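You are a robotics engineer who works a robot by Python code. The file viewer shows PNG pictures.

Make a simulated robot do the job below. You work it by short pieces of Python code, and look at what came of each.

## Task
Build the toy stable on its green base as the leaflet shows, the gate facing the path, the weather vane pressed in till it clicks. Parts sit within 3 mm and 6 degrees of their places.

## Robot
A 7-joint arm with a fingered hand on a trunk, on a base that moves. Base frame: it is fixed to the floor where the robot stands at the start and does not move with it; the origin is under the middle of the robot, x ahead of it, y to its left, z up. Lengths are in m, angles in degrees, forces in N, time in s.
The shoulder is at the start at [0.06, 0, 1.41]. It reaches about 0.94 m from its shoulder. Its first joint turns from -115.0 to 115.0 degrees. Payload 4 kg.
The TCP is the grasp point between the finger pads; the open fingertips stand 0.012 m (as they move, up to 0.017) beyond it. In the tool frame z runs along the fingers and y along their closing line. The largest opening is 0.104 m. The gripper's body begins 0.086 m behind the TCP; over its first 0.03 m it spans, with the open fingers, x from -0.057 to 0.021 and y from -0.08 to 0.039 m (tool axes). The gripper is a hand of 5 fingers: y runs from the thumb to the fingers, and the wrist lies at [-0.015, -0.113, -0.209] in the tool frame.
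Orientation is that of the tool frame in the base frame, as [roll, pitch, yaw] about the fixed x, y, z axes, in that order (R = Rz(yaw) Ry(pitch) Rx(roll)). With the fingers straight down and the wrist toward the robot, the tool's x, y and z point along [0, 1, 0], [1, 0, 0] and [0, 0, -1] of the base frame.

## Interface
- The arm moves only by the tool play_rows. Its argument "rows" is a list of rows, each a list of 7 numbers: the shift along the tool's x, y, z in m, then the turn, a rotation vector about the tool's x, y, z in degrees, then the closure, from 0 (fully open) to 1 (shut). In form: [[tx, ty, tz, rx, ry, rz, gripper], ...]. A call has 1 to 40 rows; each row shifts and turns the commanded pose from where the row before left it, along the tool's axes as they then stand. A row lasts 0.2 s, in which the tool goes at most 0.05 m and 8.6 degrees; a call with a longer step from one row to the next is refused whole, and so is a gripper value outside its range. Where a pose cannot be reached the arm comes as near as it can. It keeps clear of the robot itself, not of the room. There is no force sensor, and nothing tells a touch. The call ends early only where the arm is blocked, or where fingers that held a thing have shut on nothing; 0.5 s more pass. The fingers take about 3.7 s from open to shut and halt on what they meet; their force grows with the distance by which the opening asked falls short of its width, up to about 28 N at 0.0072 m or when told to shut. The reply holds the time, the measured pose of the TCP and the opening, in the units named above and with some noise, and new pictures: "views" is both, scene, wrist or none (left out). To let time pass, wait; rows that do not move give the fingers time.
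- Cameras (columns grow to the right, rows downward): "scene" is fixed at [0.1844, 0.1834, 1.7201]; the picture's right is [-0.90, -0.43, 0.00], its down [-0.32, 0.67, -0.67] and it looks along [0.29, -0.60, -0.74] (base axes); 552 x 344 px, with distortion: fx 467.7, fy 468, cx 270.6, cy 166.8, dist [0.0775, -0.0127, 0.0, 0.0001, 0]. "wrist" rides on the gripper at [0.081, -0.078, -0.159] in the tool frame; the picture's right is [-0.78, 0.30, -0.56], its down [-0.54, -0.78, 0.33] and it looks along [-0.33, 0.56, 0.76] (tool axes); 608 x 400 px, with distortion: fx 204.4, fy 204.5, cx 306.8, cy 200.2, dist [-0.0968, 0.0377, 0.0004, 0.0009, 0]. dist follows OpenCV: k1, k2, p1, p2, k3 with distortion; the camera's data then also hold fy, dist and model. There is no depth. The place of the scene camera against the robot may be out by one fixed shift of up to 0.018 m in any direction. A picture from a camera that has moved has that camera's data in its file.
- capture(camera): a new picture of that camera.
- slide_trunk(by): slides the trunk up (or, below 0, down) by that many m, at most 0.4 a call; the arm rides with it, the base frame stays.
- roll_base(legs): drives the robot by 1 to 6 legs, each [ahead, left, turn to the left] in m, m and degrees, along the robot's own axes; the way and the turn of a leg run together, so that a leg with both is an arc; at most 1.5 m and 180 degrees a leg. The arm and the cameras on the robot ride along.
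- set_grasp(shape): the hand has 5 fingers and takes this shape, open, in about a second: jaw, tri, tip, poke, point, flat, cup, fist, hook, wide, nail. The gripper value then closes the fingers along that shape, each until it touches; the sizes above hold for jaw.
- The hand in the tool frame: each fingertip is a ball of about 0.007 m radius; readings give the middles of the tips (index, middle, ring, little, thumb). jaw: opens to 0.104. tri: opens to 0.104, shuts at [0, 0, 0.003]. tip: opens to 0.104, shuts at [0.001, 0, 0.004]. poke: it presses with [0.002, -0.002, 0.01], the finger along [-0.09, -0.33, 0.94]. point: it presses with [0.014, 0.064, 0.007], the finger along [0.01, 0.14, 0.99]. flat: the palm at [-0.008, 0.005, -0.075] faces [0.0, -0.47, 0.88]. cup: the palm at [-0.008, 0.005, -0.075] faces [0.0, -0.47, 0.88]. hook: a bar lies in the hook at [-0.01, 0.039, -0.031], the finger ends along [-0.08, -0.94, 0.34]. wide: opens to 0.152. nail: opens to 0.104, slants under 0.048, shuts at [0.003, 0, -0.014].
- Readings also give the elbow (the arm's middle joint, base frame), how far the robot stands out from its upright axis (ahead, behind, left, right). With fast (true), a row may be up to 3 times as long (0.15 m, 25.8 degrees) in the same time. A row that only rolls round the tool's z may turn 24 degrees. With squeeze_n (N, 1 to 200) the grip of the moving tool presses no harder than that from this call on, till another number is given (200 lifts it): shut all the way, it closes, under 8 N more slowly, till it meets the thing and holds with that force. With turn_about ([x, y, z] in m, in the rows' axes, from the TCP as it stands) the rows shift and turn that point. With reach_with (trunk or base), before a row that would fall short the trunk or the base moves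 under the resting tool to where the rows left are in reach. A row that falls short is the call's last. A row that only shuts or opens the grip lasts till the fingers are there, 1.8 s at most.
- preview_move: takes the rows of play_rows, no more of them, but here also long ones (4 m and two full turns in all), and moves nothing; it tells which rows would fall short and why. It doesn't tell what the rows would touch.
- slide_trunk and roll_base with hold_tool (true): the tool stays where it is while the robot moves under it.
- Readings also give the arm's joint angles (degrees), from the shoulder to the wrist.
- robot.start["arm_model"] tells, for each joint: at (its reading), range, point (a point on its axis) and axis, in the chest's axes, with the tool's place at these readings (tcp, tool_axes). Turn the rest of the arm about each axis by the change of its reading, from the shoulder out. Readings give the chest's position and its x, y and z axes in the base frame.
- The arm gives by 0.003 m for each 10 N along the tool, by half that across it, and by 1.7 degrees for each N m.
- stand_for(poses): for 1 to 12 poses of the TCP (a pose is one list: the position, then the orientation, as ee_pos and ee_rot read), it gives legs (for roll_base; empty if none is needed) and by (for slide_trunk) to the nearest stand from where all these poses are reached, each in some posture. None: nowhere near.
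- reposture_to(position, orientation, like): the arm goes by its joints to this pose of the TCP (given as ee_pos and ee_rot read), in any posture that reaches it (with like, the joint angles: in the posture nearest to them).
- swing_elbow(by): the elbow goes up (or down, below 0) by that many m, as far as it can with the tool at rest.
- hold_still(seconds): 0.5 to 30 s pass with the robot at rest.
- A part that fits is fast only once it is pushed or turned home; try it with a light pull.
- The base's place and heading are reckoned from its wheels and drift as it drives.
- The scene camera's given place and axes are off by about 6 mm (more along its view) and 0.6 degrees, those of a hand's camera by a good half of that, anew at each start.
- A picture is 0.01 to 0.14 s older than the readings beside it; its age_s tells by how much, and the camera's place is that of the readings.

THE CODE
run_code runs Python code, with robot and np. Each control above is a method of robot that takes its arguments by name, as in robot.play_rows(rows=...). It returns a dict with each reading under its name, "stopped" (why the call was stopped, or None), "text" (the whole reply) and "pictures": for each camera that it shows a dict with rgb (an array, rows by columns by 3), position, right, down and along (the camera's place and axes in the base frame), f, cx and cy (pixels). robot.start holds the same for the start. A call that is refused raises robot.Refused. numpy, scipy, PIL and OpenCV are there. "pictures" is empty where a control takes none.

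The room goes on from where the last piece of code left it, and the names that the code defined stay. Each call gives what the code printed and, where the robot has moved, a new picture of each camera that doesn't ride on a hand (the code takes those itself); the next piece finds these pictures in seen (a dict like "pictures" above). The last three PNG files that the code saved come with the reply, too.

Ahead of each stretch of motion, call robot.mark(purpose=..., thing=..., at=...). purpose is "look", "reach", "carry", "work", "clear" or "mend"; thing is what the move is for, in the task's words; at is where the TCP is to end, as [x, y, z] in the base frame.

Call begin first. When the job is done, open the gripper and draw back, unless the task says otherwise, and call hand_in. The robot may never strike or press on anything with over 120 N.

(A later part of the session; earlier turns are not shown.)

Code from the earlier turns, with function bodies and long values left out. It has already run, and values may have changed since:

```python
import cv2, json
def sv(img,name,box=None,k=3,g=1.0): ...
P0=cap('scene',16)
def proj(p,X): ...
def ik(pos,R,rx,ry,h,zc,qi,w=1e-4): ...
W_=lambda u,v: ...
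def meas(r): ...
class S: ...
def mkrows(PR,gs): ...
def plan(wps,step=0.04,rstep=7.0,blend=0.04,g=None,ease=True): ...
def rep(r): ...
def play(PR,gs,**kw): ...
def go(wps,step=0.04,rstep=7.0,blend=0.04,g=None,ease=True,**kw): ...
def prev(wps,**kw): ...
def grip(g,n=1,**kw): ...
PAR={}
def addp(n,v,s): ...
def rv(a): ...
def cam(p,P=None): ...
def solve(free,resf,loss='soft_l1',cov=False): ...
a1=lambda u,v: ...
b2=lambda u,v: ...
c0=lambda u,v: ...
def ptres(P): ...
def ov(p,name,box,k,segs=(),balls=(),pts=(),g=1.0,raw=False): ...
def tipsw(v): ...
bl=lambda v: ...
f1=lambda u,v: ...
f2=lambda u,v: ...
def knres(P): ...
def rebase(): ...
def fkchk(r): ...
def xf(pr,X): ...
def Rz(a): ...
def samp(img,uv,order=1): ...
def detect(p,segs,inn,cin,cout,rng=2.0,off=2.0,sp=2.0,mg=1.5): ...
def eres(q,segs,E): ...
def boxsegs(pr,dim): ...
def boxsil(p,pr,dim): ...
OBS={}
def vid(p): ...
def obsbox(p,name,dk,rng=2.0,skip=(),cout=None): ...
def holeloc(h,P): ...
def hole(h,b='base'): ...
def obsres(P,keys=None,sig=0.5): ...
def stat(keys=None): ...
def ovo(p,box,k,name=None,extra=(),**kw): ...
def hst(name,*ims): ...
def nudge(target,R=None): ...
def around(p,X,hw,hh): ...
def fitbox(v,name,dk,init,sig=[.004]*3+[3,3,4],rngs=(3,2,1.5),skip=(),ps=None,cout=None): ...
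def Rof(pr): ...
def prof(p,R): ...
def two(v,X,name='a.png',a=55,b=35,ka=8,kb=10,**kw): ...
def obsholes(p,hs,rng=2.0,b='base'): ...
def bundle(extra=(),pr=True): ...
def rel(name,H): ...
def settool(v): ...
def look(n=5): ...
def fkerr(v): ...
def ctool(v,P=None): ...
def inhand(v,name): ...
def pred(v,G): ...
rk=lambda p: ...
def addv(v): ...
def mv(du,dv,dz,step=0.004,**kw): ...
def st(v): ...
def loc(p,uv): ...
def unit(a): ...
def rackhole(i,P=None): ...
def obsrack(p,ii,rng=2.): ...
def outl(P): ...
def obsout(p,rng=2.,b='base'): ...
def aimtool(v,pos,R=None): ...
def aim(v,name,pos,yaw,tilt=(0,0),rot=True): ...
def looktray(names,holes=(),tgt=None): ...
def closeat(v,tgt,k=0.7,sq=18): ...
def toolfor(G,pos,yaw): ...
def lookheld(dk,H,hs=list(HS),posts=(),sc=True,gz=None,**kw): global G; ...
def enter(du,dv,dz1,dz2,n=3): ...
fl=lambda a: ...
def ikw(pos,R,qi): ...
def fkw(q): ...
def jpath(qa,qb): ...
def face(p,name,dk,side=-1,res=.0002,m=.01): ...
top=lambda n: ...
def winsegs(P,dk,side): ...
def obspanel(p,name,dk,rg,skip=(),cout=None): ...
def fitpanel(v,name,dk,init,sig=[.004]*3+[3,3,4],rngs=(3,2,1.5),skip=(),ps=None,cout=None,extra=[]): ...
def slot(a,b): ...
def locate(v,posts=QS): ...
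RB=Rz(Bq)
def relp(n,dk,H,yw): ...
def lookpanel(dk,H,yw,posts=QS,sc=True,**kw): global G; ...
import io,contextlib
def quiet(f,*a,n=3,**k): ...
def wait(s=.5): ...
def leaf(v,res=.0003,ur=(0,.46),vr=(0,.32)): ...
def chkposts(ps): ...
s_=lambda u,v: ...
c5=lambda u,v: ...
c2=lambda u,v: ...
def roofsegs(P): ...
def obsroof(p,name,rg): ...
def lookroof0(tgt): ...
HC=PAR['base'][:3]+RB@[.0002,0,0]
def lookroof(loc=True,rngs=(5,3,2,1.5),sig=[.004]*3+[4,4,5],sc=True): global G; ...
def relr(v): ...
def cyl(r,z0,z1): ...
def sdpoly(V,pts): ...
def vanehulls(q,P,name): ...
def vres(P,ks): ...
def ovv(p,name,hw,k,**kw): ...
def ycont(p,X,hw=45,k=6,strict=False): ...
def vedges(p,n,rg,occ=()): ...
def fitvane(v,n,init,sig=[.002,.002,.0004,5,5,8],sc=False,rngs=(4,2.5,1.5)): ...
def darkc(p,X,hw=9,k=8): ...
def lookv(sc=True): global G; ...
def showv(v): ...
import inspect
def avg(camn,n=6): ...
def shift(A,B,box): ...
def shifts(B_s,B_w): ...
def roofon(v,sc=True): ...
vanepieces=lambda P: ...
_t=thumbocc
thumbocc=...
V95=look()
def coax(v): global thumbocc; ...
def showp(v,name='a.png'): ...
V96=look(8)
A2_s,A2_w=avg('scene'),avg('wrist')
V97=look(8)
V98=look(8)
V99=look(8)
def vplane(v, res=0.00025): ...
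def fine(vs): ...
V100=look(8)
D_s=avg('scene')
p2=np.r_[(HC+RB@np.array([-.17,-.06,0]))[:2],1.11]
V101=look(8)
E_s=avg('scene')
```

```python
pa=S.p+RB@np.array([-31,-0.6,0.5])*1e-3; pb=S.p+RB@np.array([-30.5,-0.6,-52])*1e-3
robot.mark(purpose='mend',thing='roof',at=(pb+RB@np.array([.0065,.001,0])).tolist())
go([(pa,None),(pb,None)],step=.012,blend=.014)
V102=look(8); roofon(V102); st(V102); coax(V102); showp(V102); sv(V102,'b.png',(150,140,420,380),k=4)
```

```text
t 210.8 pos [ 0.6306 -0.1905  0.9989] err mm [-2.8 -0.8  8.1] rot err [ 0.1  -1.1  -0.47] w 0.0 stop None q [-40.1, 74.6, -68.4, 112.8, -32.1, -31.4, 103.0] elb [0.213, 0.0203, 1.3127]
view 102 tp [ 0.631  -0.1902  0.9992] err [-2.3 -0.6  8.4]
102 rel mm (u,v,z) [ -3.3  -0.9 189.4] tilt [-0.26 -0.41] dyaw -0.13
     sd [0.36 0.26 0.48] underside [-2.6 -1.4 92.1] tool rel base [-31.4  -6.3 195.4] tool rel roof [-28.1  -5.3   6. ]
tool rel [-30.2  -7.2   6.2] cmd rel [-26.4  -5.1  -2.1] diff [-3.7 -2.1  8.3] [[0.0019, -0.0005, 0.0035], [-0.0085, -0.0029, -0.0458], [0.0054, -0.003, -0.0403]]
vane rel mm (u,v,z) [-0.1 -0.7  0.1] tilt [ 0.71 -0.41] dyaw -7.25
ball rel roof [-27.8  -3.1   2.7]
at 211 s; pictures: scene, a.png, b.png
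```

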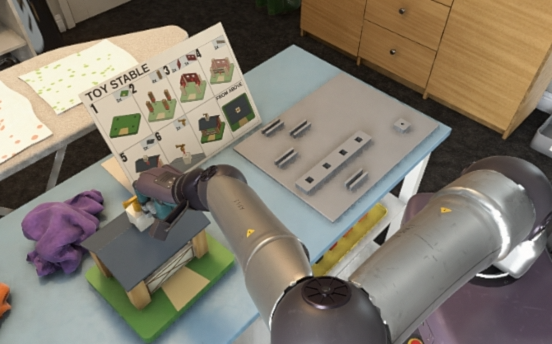

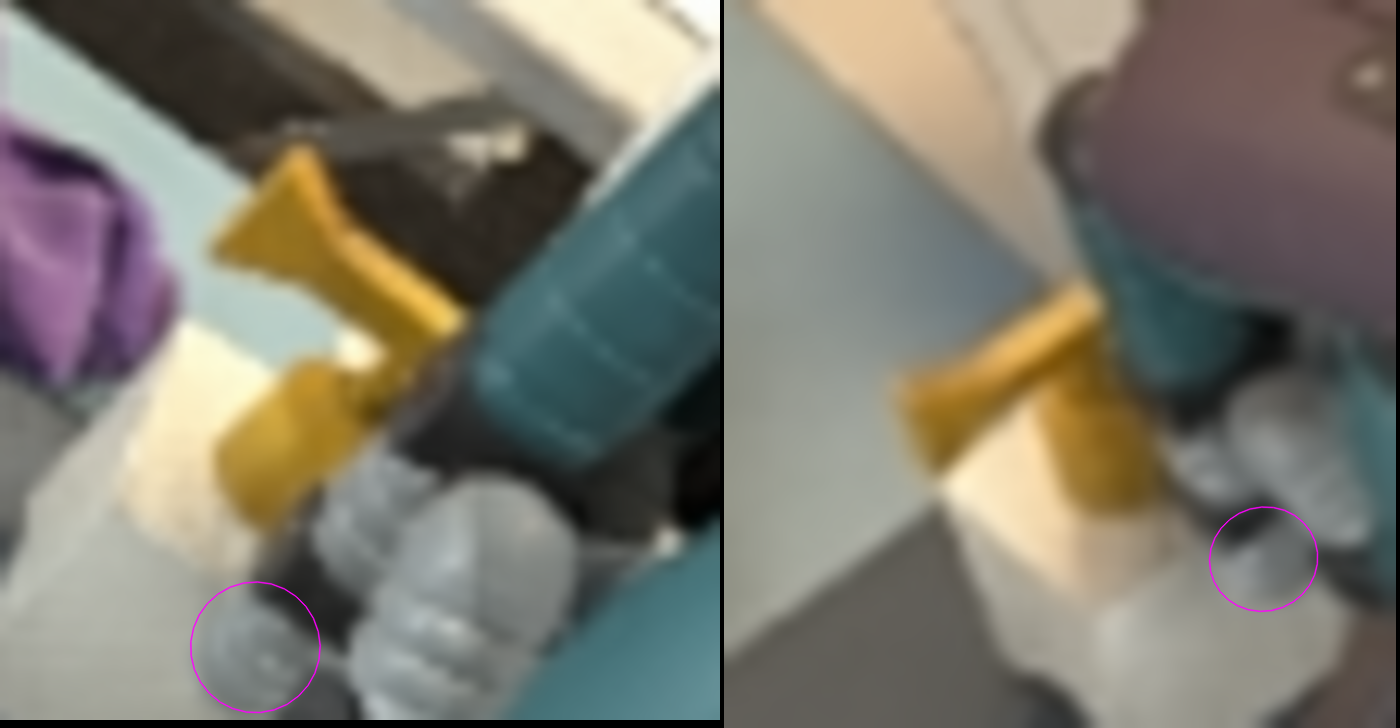

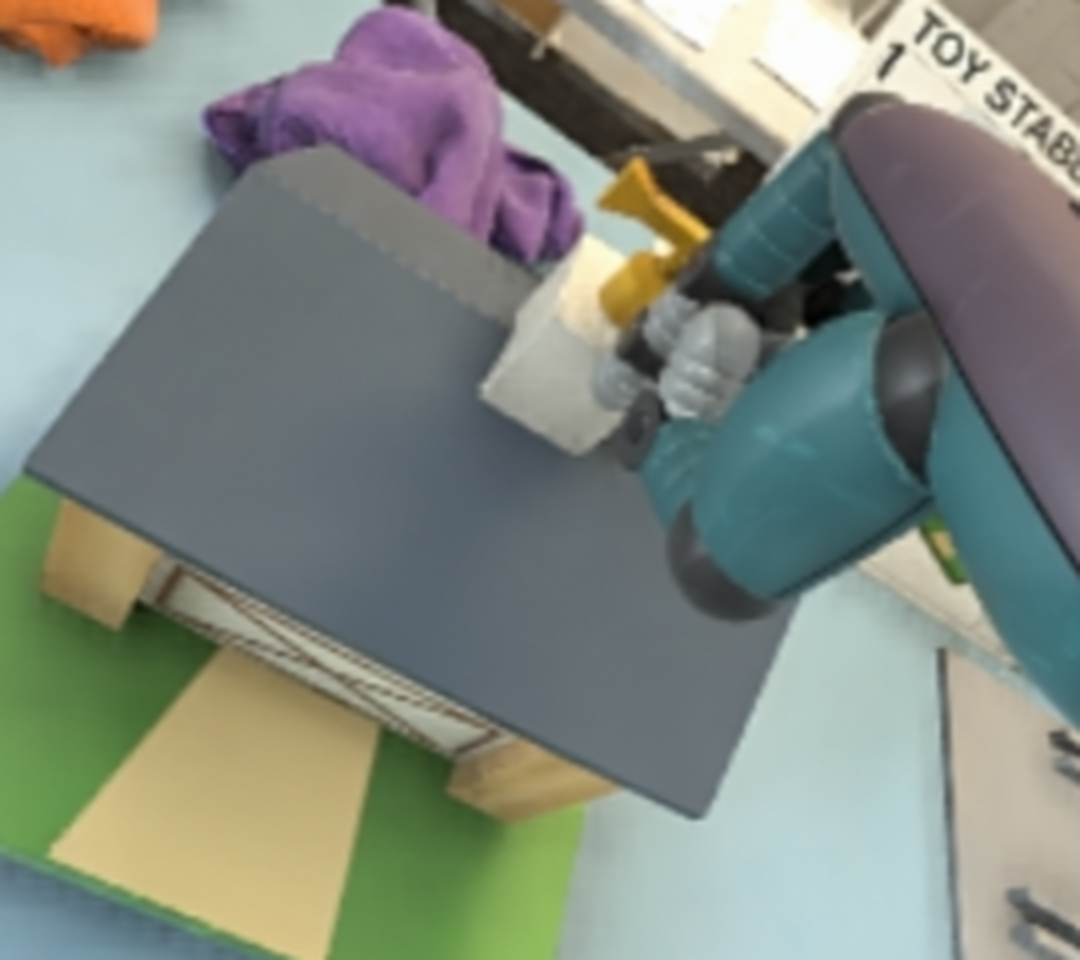

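```python
robot.mark(purpose='mend',thing='weather vane',at=(S.p+[0,0,.065]).tolist())
z=np.cumsum([4,4,4,6,10,14,14,9])*1e-3
play([(S.p+[0,0,d],S.R) for d in z],[S.g]*len(z))
V103=look(8); roofon(V103); st(V103); coax(V103); showp(V103)
def free(v):
    global thumbocc
    r='r%d'%v['id']; n='f%d'%v['id']; thumbocc=lambda v:[(ctool(v)[0]+ctool(v)[1]@v['tips'][i],.009) for i in (0,4)]
    with contextlib.redirect_stdout(io.StringIO()): fitvane(v,n,np.r_[PAR[r][:3],PAR[r][3:]],sig=[.0004,.0004,.002,3,3,10],sc=True)
    thumbocc=_t; print('vane free',end=' '); rel(n,PAR[r][:3]); hst('b.png',ovv(v,n,40,9),ovv(v['scene'],n,24,14))
free(V103)
```

```text
t 212.9 pos [ 0.6286 -0.19    1.0531] err mm [-4.8 -0.3 -2.7] rot err [ 0.23 -0.32 -0.  ] w 0.0 stop None q [-40.8, 62.8, -70.7, 114.0, -44.8, -27.5, 104.7] elb [0.1987, -0.0015, 1.3804]
view 103 tp [ 0.6281 -0.1895  1.0532] err [-5.2  0.2 -2.6]
103 rel mm (u,v,z) [ -3.3  -0.9 190. ] tilt [0.03 0.02] dyaw -0.02
     sd [0.37 0.27 0.51] underside [-3.4 -0.9 92.7] tool rel base [-33.6  -5.9 249.9] tool rel roof [-30.3  -4.9  59.9]
tool rel [-32.4  -6.8  60.8] cmd rel [-26.4  -5.1  62.9] diff [-6.  -1.7 -2.1] [[0.0019, -0.0005, 0.0035], [-0.009, -0.0045, -0.0474], [0.0054, -0.003, -0.0403]]
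vane rel mm (u,v,z) [ 0.  -0.1  0.1] tilt [-0.02  0.  ] dyaw -1.87
ball rel roof [-30.   -2.7  56.6]
vane free rel mm (u,v,z) [ 0.4 -0.4 -0.3] tilt [-0.43  0.02] dyaw -2.28
at 213 s; pictures: scene, a.png, b.png
```

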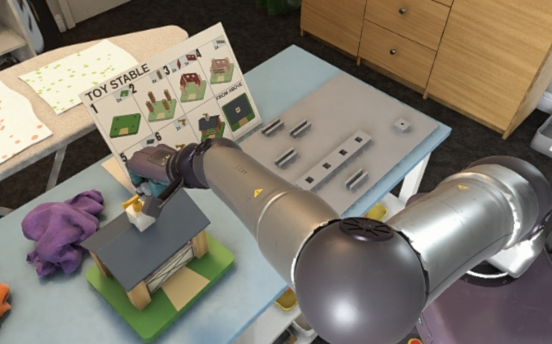

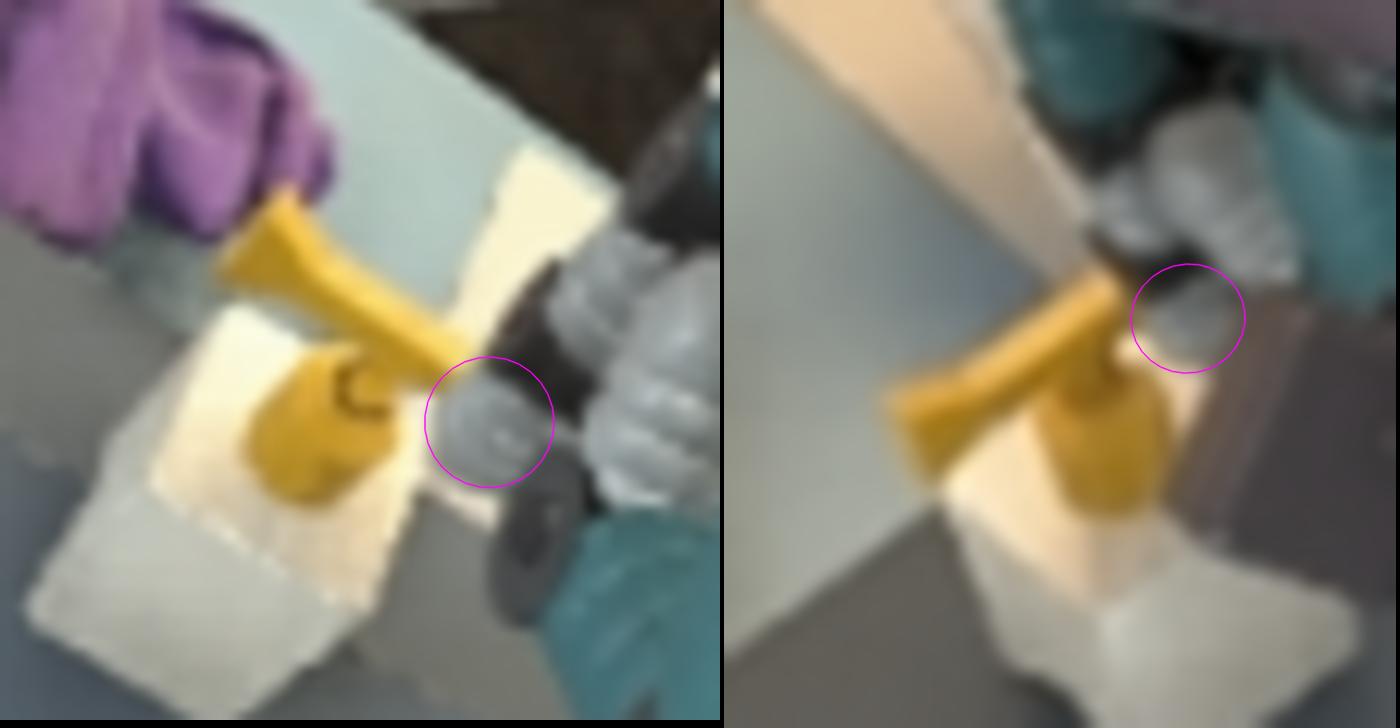

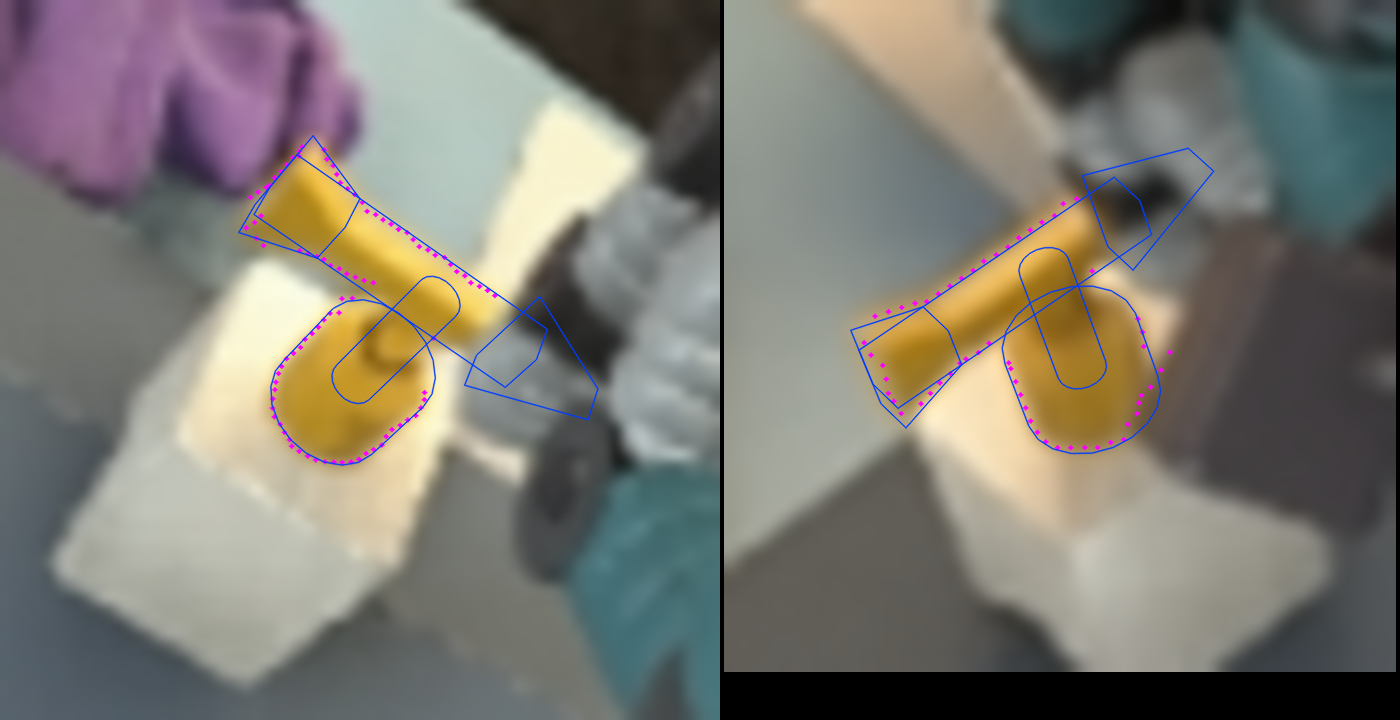

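```python
pa=S.p+RB@np.array([-62,3.2,-98])*1e-3; pb=S.p+RB@np.array([-61.5,3.2,-138.5])*1e-3
r=robot.preview_move(rows=mkrows(*plan([(pa,None),(pb,None)],step=.02,blend=.02))); print(r['text'])
if 'every row is in reach' in r['text']:
    robot.mark(purpose='mend',thing='roof',at=(pb+RB@np.array([.009,0,0])).tolist())
    go([(pa,None),(pb,None)],step=.02,blend=.02)
    V104=look(8); roofon(V104); st(V104); coax(V104); free(V104)
    def showe(v):
        tp,tR=ctool(v); c=tp+tR@v['tips'][0]; b=[(c,.007)]
        hst('a.png',ov(v,None,around(v,c,90,70),5,balls=b),ov(v['scene'],None,around(P0,c,70,70),5,balls=b))
    showe(V104)
```

```text
every row is in reach
fingertips at the last pose, as now bent (base frame): [[0.573, -0.165, 0.913], [0.553, -0.177, 0.959], [0.545, -0.192, 0.964], [0.54, -0.205, 0.969], [0.558, -0.162, 0.954]]
t 215.1 pos [ 0.5723 -0.1684  0.9163] err mm [-3.   0.8 -1. ] rot err [ 0.23 -0.32 -0.1 ] w 0.0 stop None q [-49.7, 88.2, -62.8, 117.7, -15.5, -33.8, 103.7] elb [0.1626, 0.0509, 1.2275]
view 104 tp [ 0.5729 -0.1688  0.9164] err [-2.3  0.4 -0.9]
104 rel mm (u,v,z) [ -2.7  -1.1 188.9] tilt [-0.26 -0.19] dyaw -0.3
     sd [0.4  0.26 0.38] underside [-2.4 -1.6 91.6] tool rel base [-92.2  -1.6 112.8] tool rel roof [-89.5  -0.4 -76.1]
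tool rel [-90.9  -2.5 -76.3] cmd rel [-87.9  -1.9 -75.6] diff [-3.  -0.6 -0.7] [[0.0019, -0.0005, 0.0035], [-0.009, -0.0045, -0.0474], [0.0054, -0.003, -0.0403]]
vane rel mm (u,v,z) [ 0.  -0.3  0.2] tilt [ 0.01 -0.19] dyaw -3.9
ball rel roof [-89.2   1.8 -79.5]
vane free rel mm (u,v,z) [ 0.4 -0.5  0.1] tilt [-0.03 -0.48] dyaw -3.68
at 215 s; pictures: scene, b.png, a.png
```

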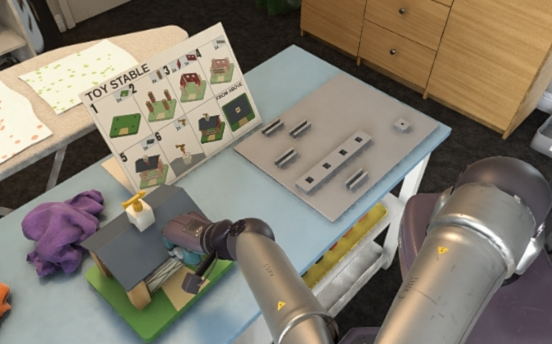

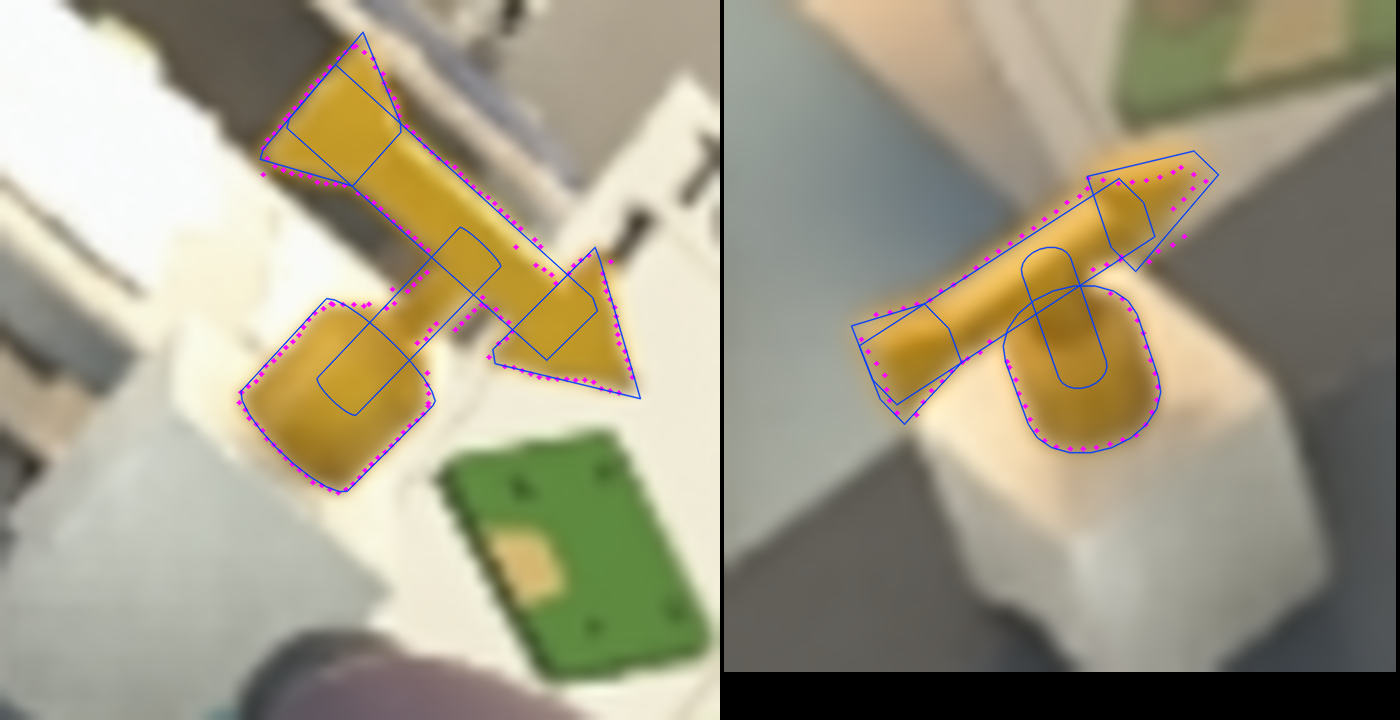

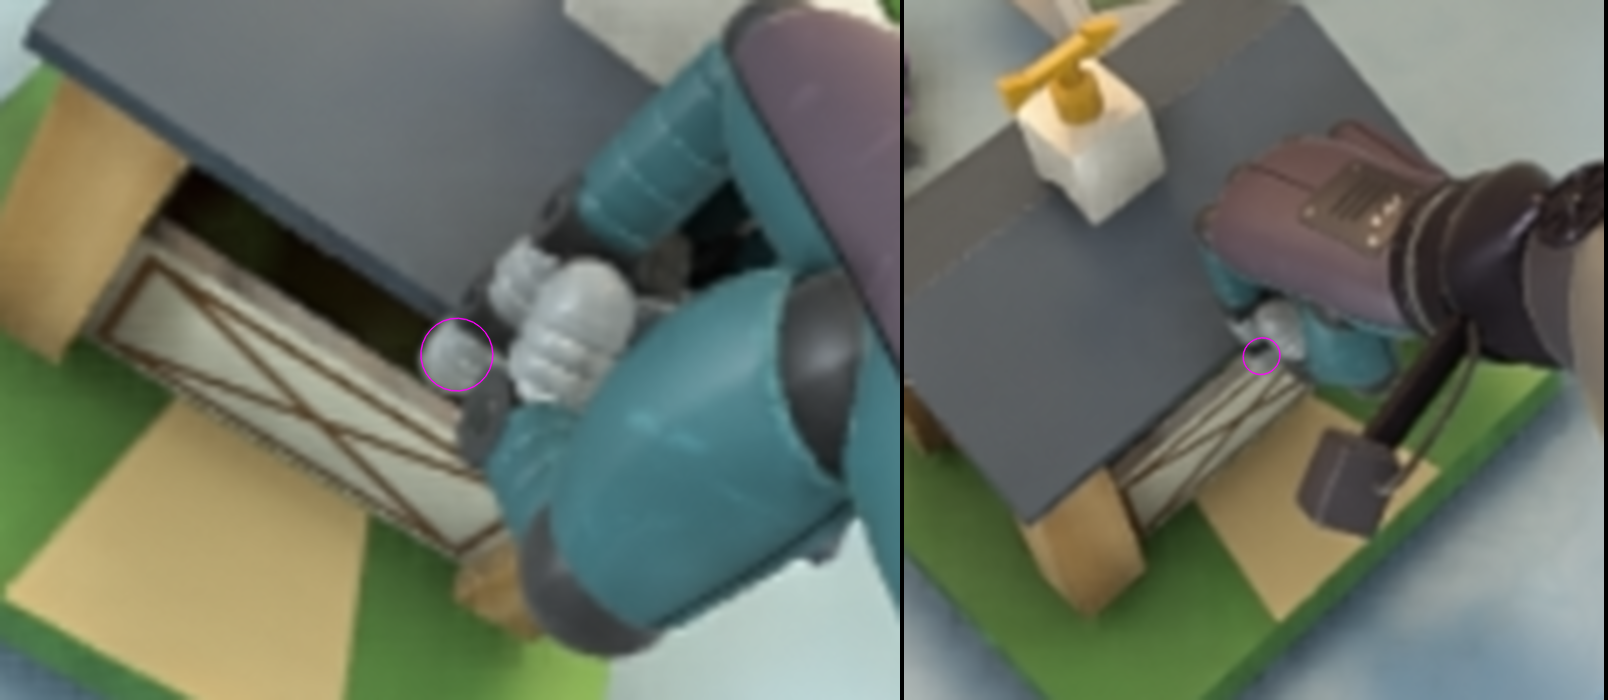

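```python
go([(S.p+RB@np.array([2.5,-0.8,-2.3])*1e-3,None),(S.p+RB@np.array([6.3,-0.6,-2.3])*1e-3,None)],step=.0015,blend=.001,ease=False)
V105=look(8); roofon(V105); st(V105); coax(V105); free(V105); showe(V105)
E_s=avg('scene'); print('roof vs. before the press',shift(A2_s,E_s,(112,272,140,296)))
```

```text
t 216.3 pos [ 0.5777 -0.1691  0.9138] err mm [-3.4  2.5 -1.2] rot err [ 0.23 -0.32 -0.1 ] w 0.0 stop None q [-48.7, 88.5, -62.7, 116.8, -15.4, -33.7, 103.4] elb [0.1683, 0.0499, 1.2295]
view 105 tp [ 0.5787 -0.1696  0.9146] err [-2.5  2.  -0.4]
105 rel mm (u,v,z) [ -2.6  -1.  189. ] tilt [-0.31 -0.14] dyaw -0.3
     sd [0.39 0.25 0.37] underside [-2.4 -1.6 91.7] tool rel base [-87.   -1.4 110.2] tool rel roof [-84.3  -0.3 -78.7]
tool rel [-85.7  -2.3 -78.9] cmd rel [-81.6  -2.5 -77.9] diff [-4.1  0.2 -1. ] [[0.0019, -0.0005, 0.0035], [-0.009, -0.0045, -0.0474], [0.0054, -0.003, -0.0403]]
vane rel mm (u,v,z) [ 0.  -0.4 -0.1] tilt [-0.04  0.02] dyaw -3.91
ball rel roof [-84.    1.9 -82.1]
vane free rel mm (u,v,z) [ 0.1 -0.5 -0.2] tilt [0.07 0.71] dyaw -3.42
roof vs. before the press (array([0.4 , 0.49]), 0.996)
at 216 s; pictures: scene, b.png, a.png
```

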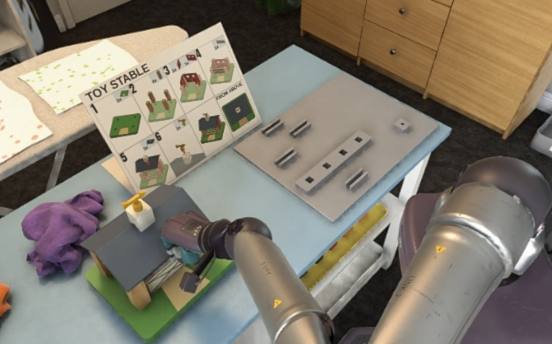

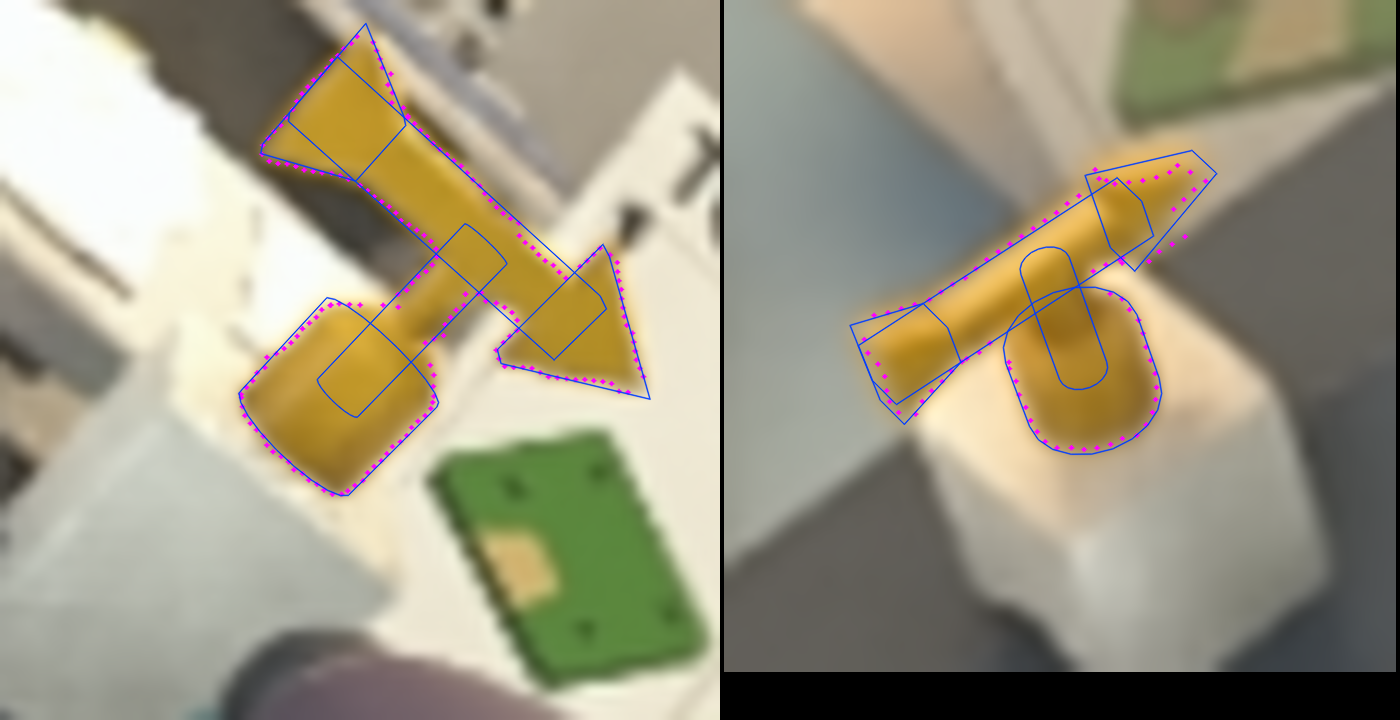

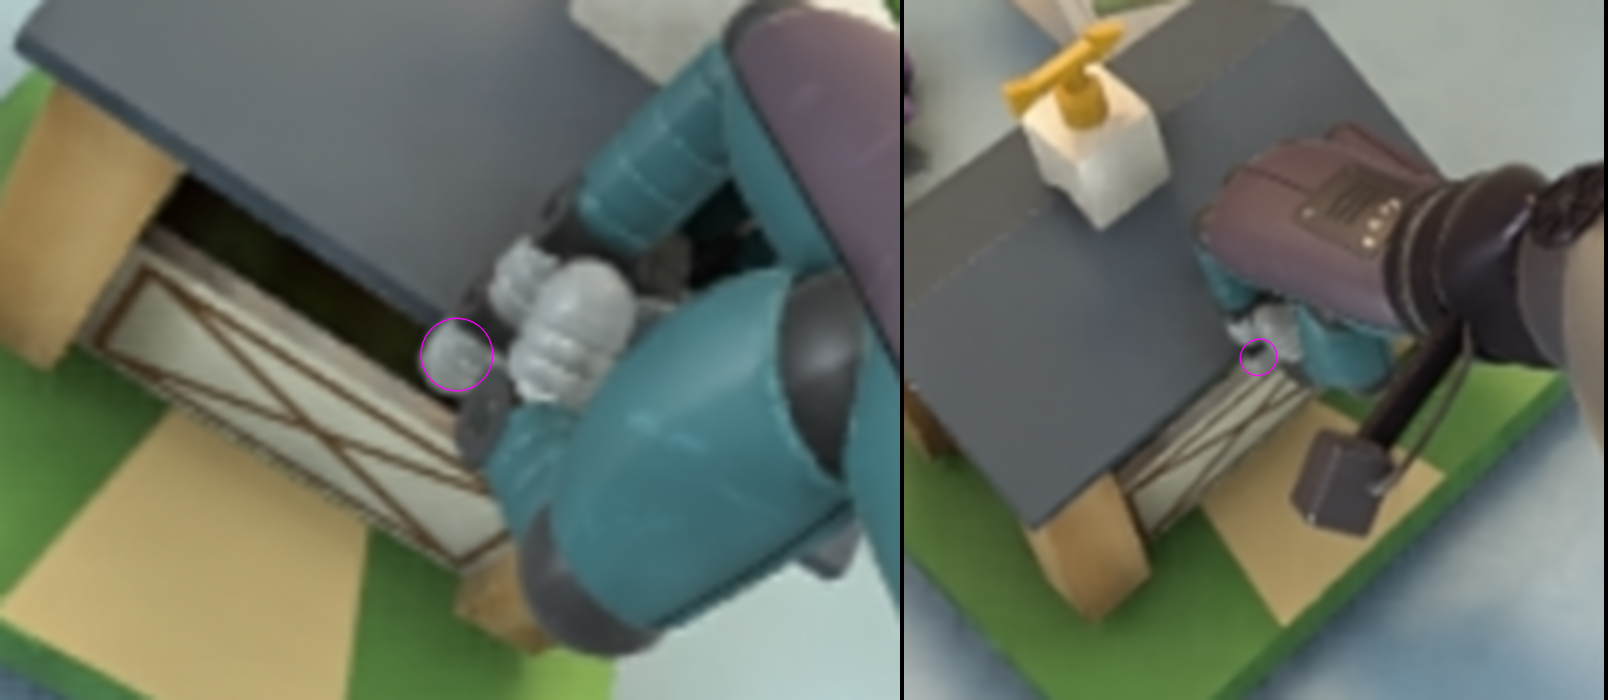

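```python
mv(2.8,0,0,step=.001)
V106=look(8); roofon(V106); st(V106); coax(V106); free(V106); showe(V106)
E_s=avg('scene'); print('roof vs. before the press',shift(A2_s,E_s,(112,272,140,296)))
```

```text
t 217.1 pos [ 0.5794 -0.1713  0.9136] err mm [-4.4  1.1 -1.4] rot err [ 0.23 -0.32 -0.  ] w 0.0 stop None q [-48.2, 88.4, -62.8, 116.5, -15.6, -33.9, 103.3] elb [0.1691, 0.0519, 1.2295]
view 106 tp [ 0.581  -0.1697  0.9142] err [-2.8  2.7 -0.7]
106 rel mm (u,v,z) [ -2.4  -1.1 189.2] tilt [-0.25 -0.29] dyaw -0.15
     sd [0.39 0.25 0.37] underside [-1.9 -1.5 91.9] tool rel base [-85.   -1.7 110.5] tool rel roof [-82.7  -0.6 -78.7]
tool rel [-83.8  -2.7 -78.7] cmd rel [-78.8  -2.5 -77.9] diff [-5.  -0.1 -0.8] [[0.0029, -0.0017, 0.0022], [-0.009, -0.0045, -0.0474], [0.0062, -0.004, -0.0406]]
vane rel mm (u,v,z) [ 0.1 -0.4  0.1] tilt [-0.03 -0.09] dyaw -4.0
ball rel roof [-84.    2.4 -81.1]
vane free rel mm (u,v,z) [ 0.5 -0.6 -0.2] tilt [0.43 1.53] dyaw -0.67
roof vs. before the press (array([0.38, 0.42]), 0.984)
at 217 s; pictures: scene, b.png, a.png
```

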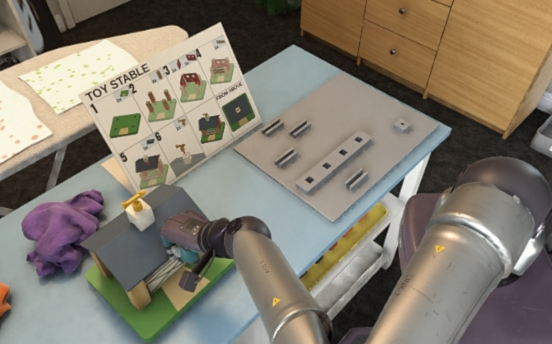

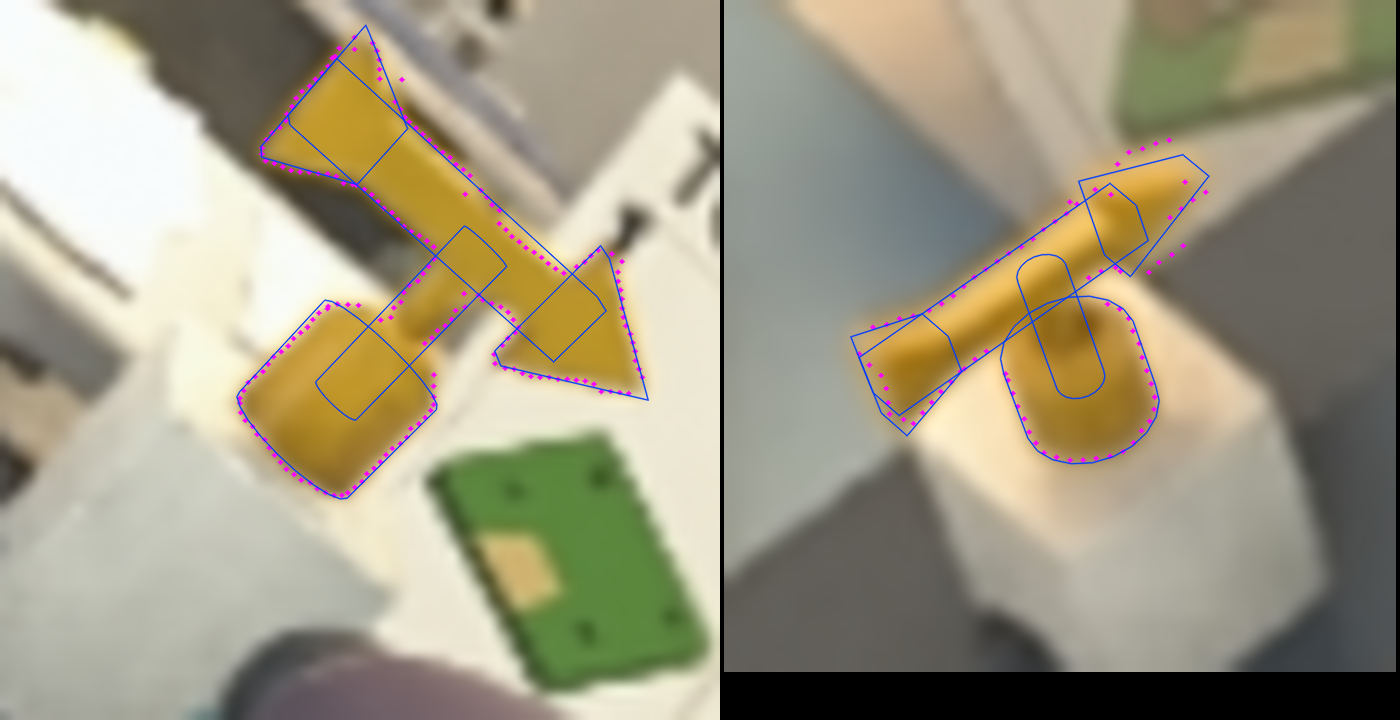

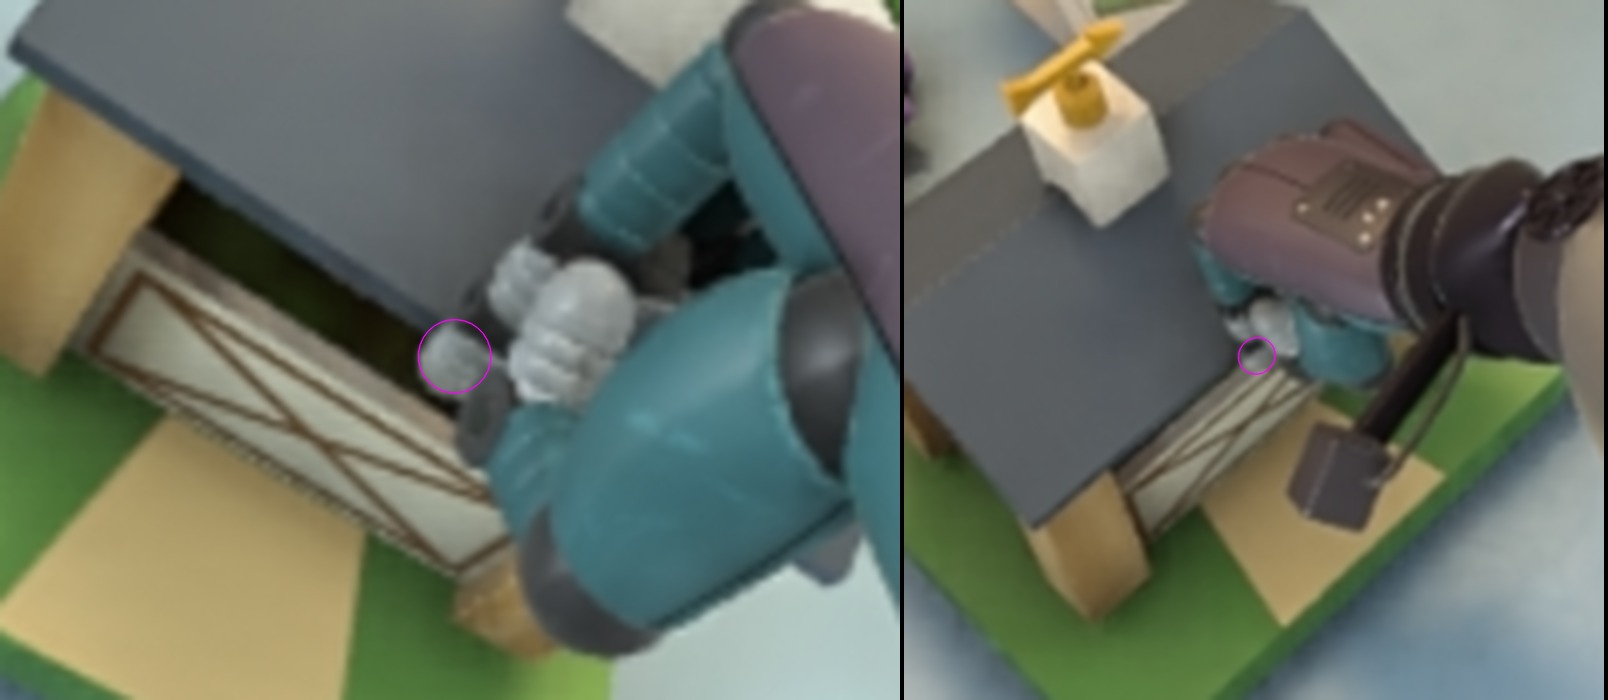

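```python
mv(2.2,0,0,step=.0008)
V107=look(8); roofon(V107); st(V107); coax(V107); free(V107); showe(V107)
F_s=avg('scene'); print('roof vs. before the press',shift(A2_s,F_s,(112,272,140,296)),'base',shift(A2_s,F_s,(125,318,170,342)))
hst('b.png',ov(dict(P0,rgb=128+3*(F_s-E_s)),None,(70,170,240,344),4),ov(dict(P0,rgb=128+3*(F_s-A2_s)),None,(70,170,240,344),4))
```

```text
t 218.2 pos [ 0.5825 -0.1713  0.9149] err mm [-3.4  1.7 -0.1] rot err [ 0.23 -0.32 -0.  ] w 0.0 stop None q [-47.9, 88.3, -62.9, 116.1, -15.8, -33.7, 103.3] elb [0.1719, 0.0507, 1.2291]
view 107 tp [ 0.582  -0.1706  0.9147] err [-3.9  2.4 -0.3]
107 rel mm (u,v,z) [  3.9  -0.8 190.6] tilt [-0.32 -0.86] dyaw -0.39
     sd [0.38 0.25 0.38] underside [ 5.4 -1.3 93.3] tool rel base [-82.7  -1.  111.1] tool rel roof [-86.6  -0.2 -79.5]
tool rel [-81.5  -2.  -78. ] cmd rel [-76.6  -2.5 -77.9] diff [-4.9  0.6 -0.1] [[0.0013, 0.0022, 0.0027], [-0.009, -0.0045, -0.0474], [0.006, -0.0032, -0.0411]]
vane rel mm (u,v,z) [ 0.1 -0.5 -0.1] tilt [-0.14 -0.46] dyaw -3.04
ball rel roof [-83.9   1.6 -81.3]
vane free rel mm (u,v,z) [ 0.2 -0.8 -0.4] tilt [0.04 1.66] dyaw -1.79
roof vs. before the press (array([-1.87, -2.4 ]), 0.969) base (array([-0.1 ,  0.24]), 0.953)
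at 218 s; pictures: scene, a.png, b.png
```

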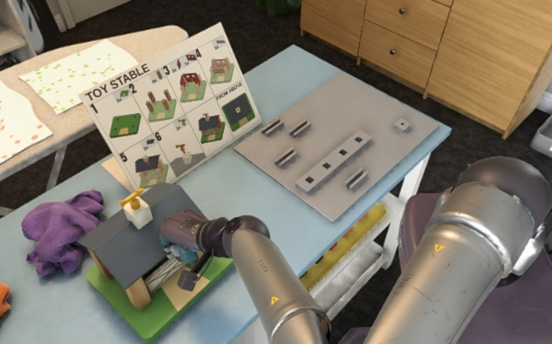

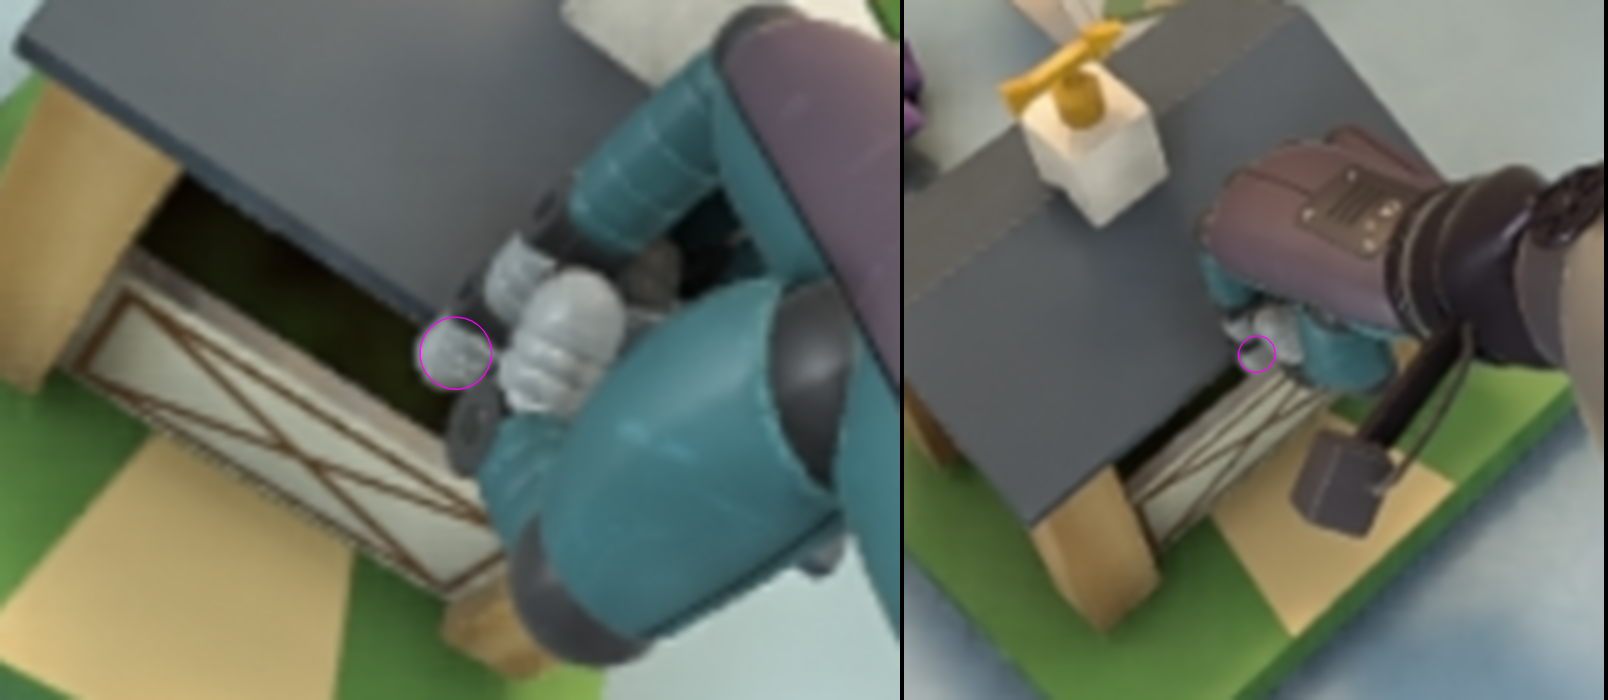

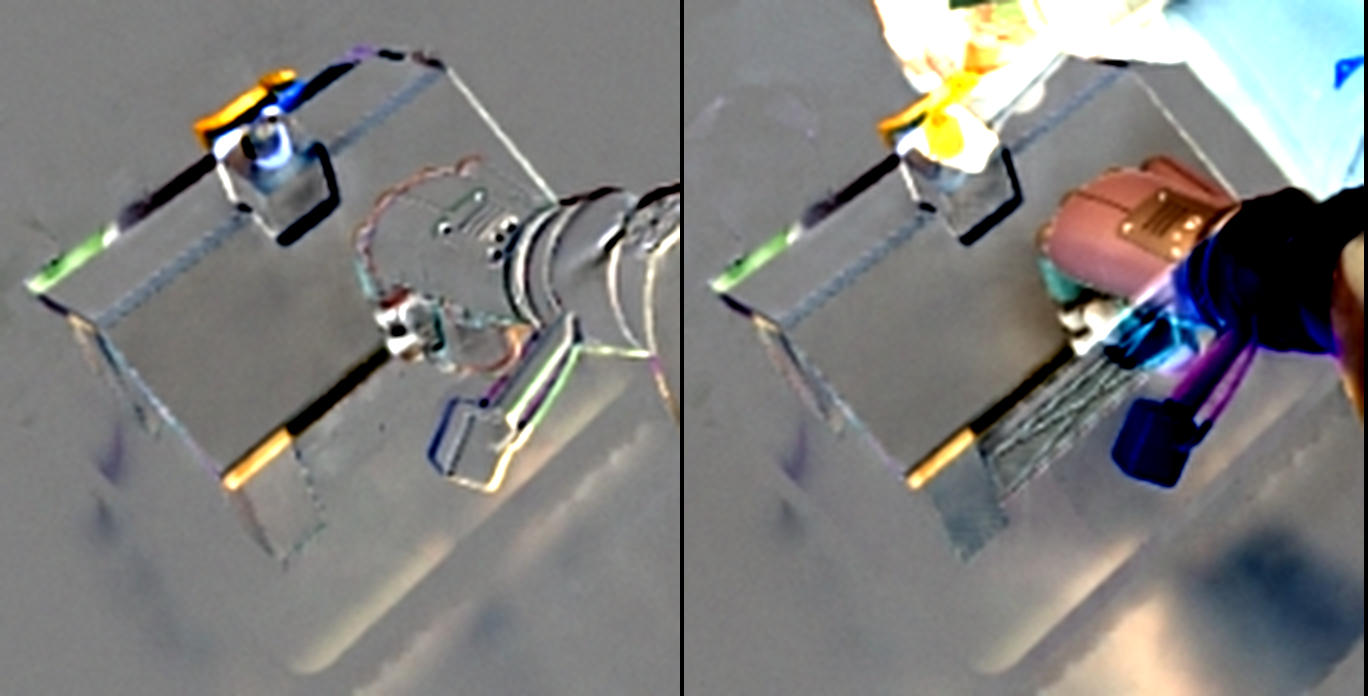

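```python
def roofon(v,sc=True,init=None,rgs=(4,3,2,1.5)):
    n='r%d'%v['id']; k='v%d'%v['id']
    addp(n,PAR['RF'] if init is None else init,[.004,.004,.003,2,2,2])
    for rg in rgs:
        obsout(v,rg); ks=obsroof(v,n,rg)+(obsroof(v['scene'],n,rg) if sc else [])+[(v['id'],'base','o')]
        sd=solve([n,k],lambda P:obsres(P,ks))
    print(v['id'],end=' '); rel(n,HC); print('     sd',np.round(sd[n][:3]*1e3,2),'underside',np.round(RB.T@(xf(PAR[n],[0,0,-.0973])-HC)*1e3,1),'tool rel base',np.round(RB.T@(ctool(v)[0]-HC)*1e3,1),'tool rel roof',np.round(RB.T@(ctool(v)[0]-PAR[n][:3])*1e3,1)); return ks
V108=look(10)
ks=roofon(V108,init=PAR['r107']); stat(ks); print(PAR['v108'],V108['tips'][0])
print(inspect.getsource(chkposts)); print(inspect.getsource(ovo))
sg=[s for k in ks if k[0]==108 for s in OBS[k][1](PAR)]+[s for q in ('FL','FR') for s in boxsegs(PAR['q'+q],PAR['dpost'])]
ss=[s for k in ks if k[0]=='s108' for s in OBS[k][1](PAR)]+[s for q in ('FL','BL') for s in boxsegs(PAR['q'+q],PAR['dpost'])]
hst('a.png',ov(V108,None,(150,90,400,380),4,segs=sg))
hst('b.png',ov(V108['scene'],None,(70,170,240,344),6,segs=ss))
print(PAR['dpost'])
```

```text
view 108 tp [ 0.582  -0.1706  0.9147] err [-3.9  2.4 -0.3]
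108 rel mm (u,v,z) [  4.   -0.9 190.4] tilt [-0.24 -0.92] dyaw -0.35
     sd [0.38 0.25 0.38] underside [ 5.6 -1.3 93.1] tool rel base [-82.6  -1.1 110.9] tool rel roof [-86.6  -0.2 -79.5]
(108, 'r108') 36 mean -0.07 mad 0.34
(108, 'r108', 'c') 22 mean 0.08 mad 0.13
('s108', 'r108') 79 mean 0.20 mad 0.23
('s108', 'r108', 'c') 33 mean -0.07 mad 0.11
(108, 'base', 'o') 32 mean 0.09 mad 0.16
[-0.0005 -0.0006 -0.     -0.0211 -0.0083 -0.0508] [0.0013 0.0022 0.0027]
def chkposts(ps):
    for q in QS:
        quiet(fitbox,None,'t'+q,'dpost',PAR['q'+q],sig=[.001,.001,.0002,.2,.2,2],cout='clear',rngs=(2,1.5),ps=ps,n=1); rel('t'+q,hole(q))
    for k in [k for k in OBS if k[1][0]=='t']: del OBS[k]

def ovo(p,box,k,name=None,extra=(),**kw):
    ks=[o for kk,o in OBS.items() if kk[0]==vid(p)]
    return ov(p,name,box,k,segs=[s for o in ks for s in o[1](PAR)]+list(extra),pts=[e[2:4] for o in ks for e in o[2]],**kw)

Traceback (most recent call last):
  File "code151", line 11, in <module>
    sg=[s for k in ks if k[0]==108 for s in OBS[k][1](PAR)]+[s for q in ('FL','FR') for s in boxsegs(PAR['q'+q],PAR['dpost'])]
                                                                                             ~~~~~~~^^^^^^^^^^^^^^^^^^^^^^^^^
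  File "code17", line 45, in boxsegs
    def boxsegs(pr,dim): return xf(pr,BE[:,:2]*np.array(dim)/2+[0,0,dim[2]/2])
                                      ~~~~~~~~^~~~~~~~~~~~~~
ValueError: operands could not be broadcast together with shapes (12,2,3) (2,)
at 218 s; pictures: none, as the robot has not moved
```

```python
print(PAR['dpost'])
dp=[PAR['dpost'][0],PAR['dpost'][0],PAR['dpost'][1]]
sg=[s for k in ks if k[0]==108 for s in OBS[k][1](PAR)]+[s for q in ('FL','FR') for s in boxsegs(PAR['q'+q],dp)]
ss=[s for k in ks if k[0]=='s108' for s in OBS[k][1](PAR)]+[s for q in ('FL','BL') for s in boxsegs(PAR['q'+q],dp)]
hst('a.png',ov(V108,None,(150,110,400,380),3.6,segs=sg),ov(V108['scene'],None,(70,170,200,344),5.5,segs=ss))
print([(v['id'],np.round(RB.T@(v['tp']-HC)*1e3).tolist()) for v in S.views[56:72]])
hst('b.png',ov(P0,None,(295,55,400,140),9))
```

```text
[0.0294 0.0995]
[(56, [95.0, -497.0, 75.0]), (57, [62.0, 0.0, 204.0]), (58, [56.0, 2.0, 193.0]), (59, [58.0, 1.0, 192.0]), (60, [57.0, 2.0, 183.0]), (61, [57.0, 2.0, 135.0]), (62, [59.0, 1.0, 90.0]), (63, [-193.0, -490.0, 27.0]), (64, [-193.0, -489.0, 27.0]), (65, [-56.0, 4.0, 155.0]), (66, [-54.0, 5.0, 143.0]), (67, [-54.0, 5.0, 133.0]), (68, [-54.0, 4.0, 86.0]), (69, [-54.0, 5.0, 41.0]), (70, [18.0, -733.0, 110.0]), (71, [20.0, -729.0, 64.0])]
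at 218 s; pictures: a.png, b.png
```

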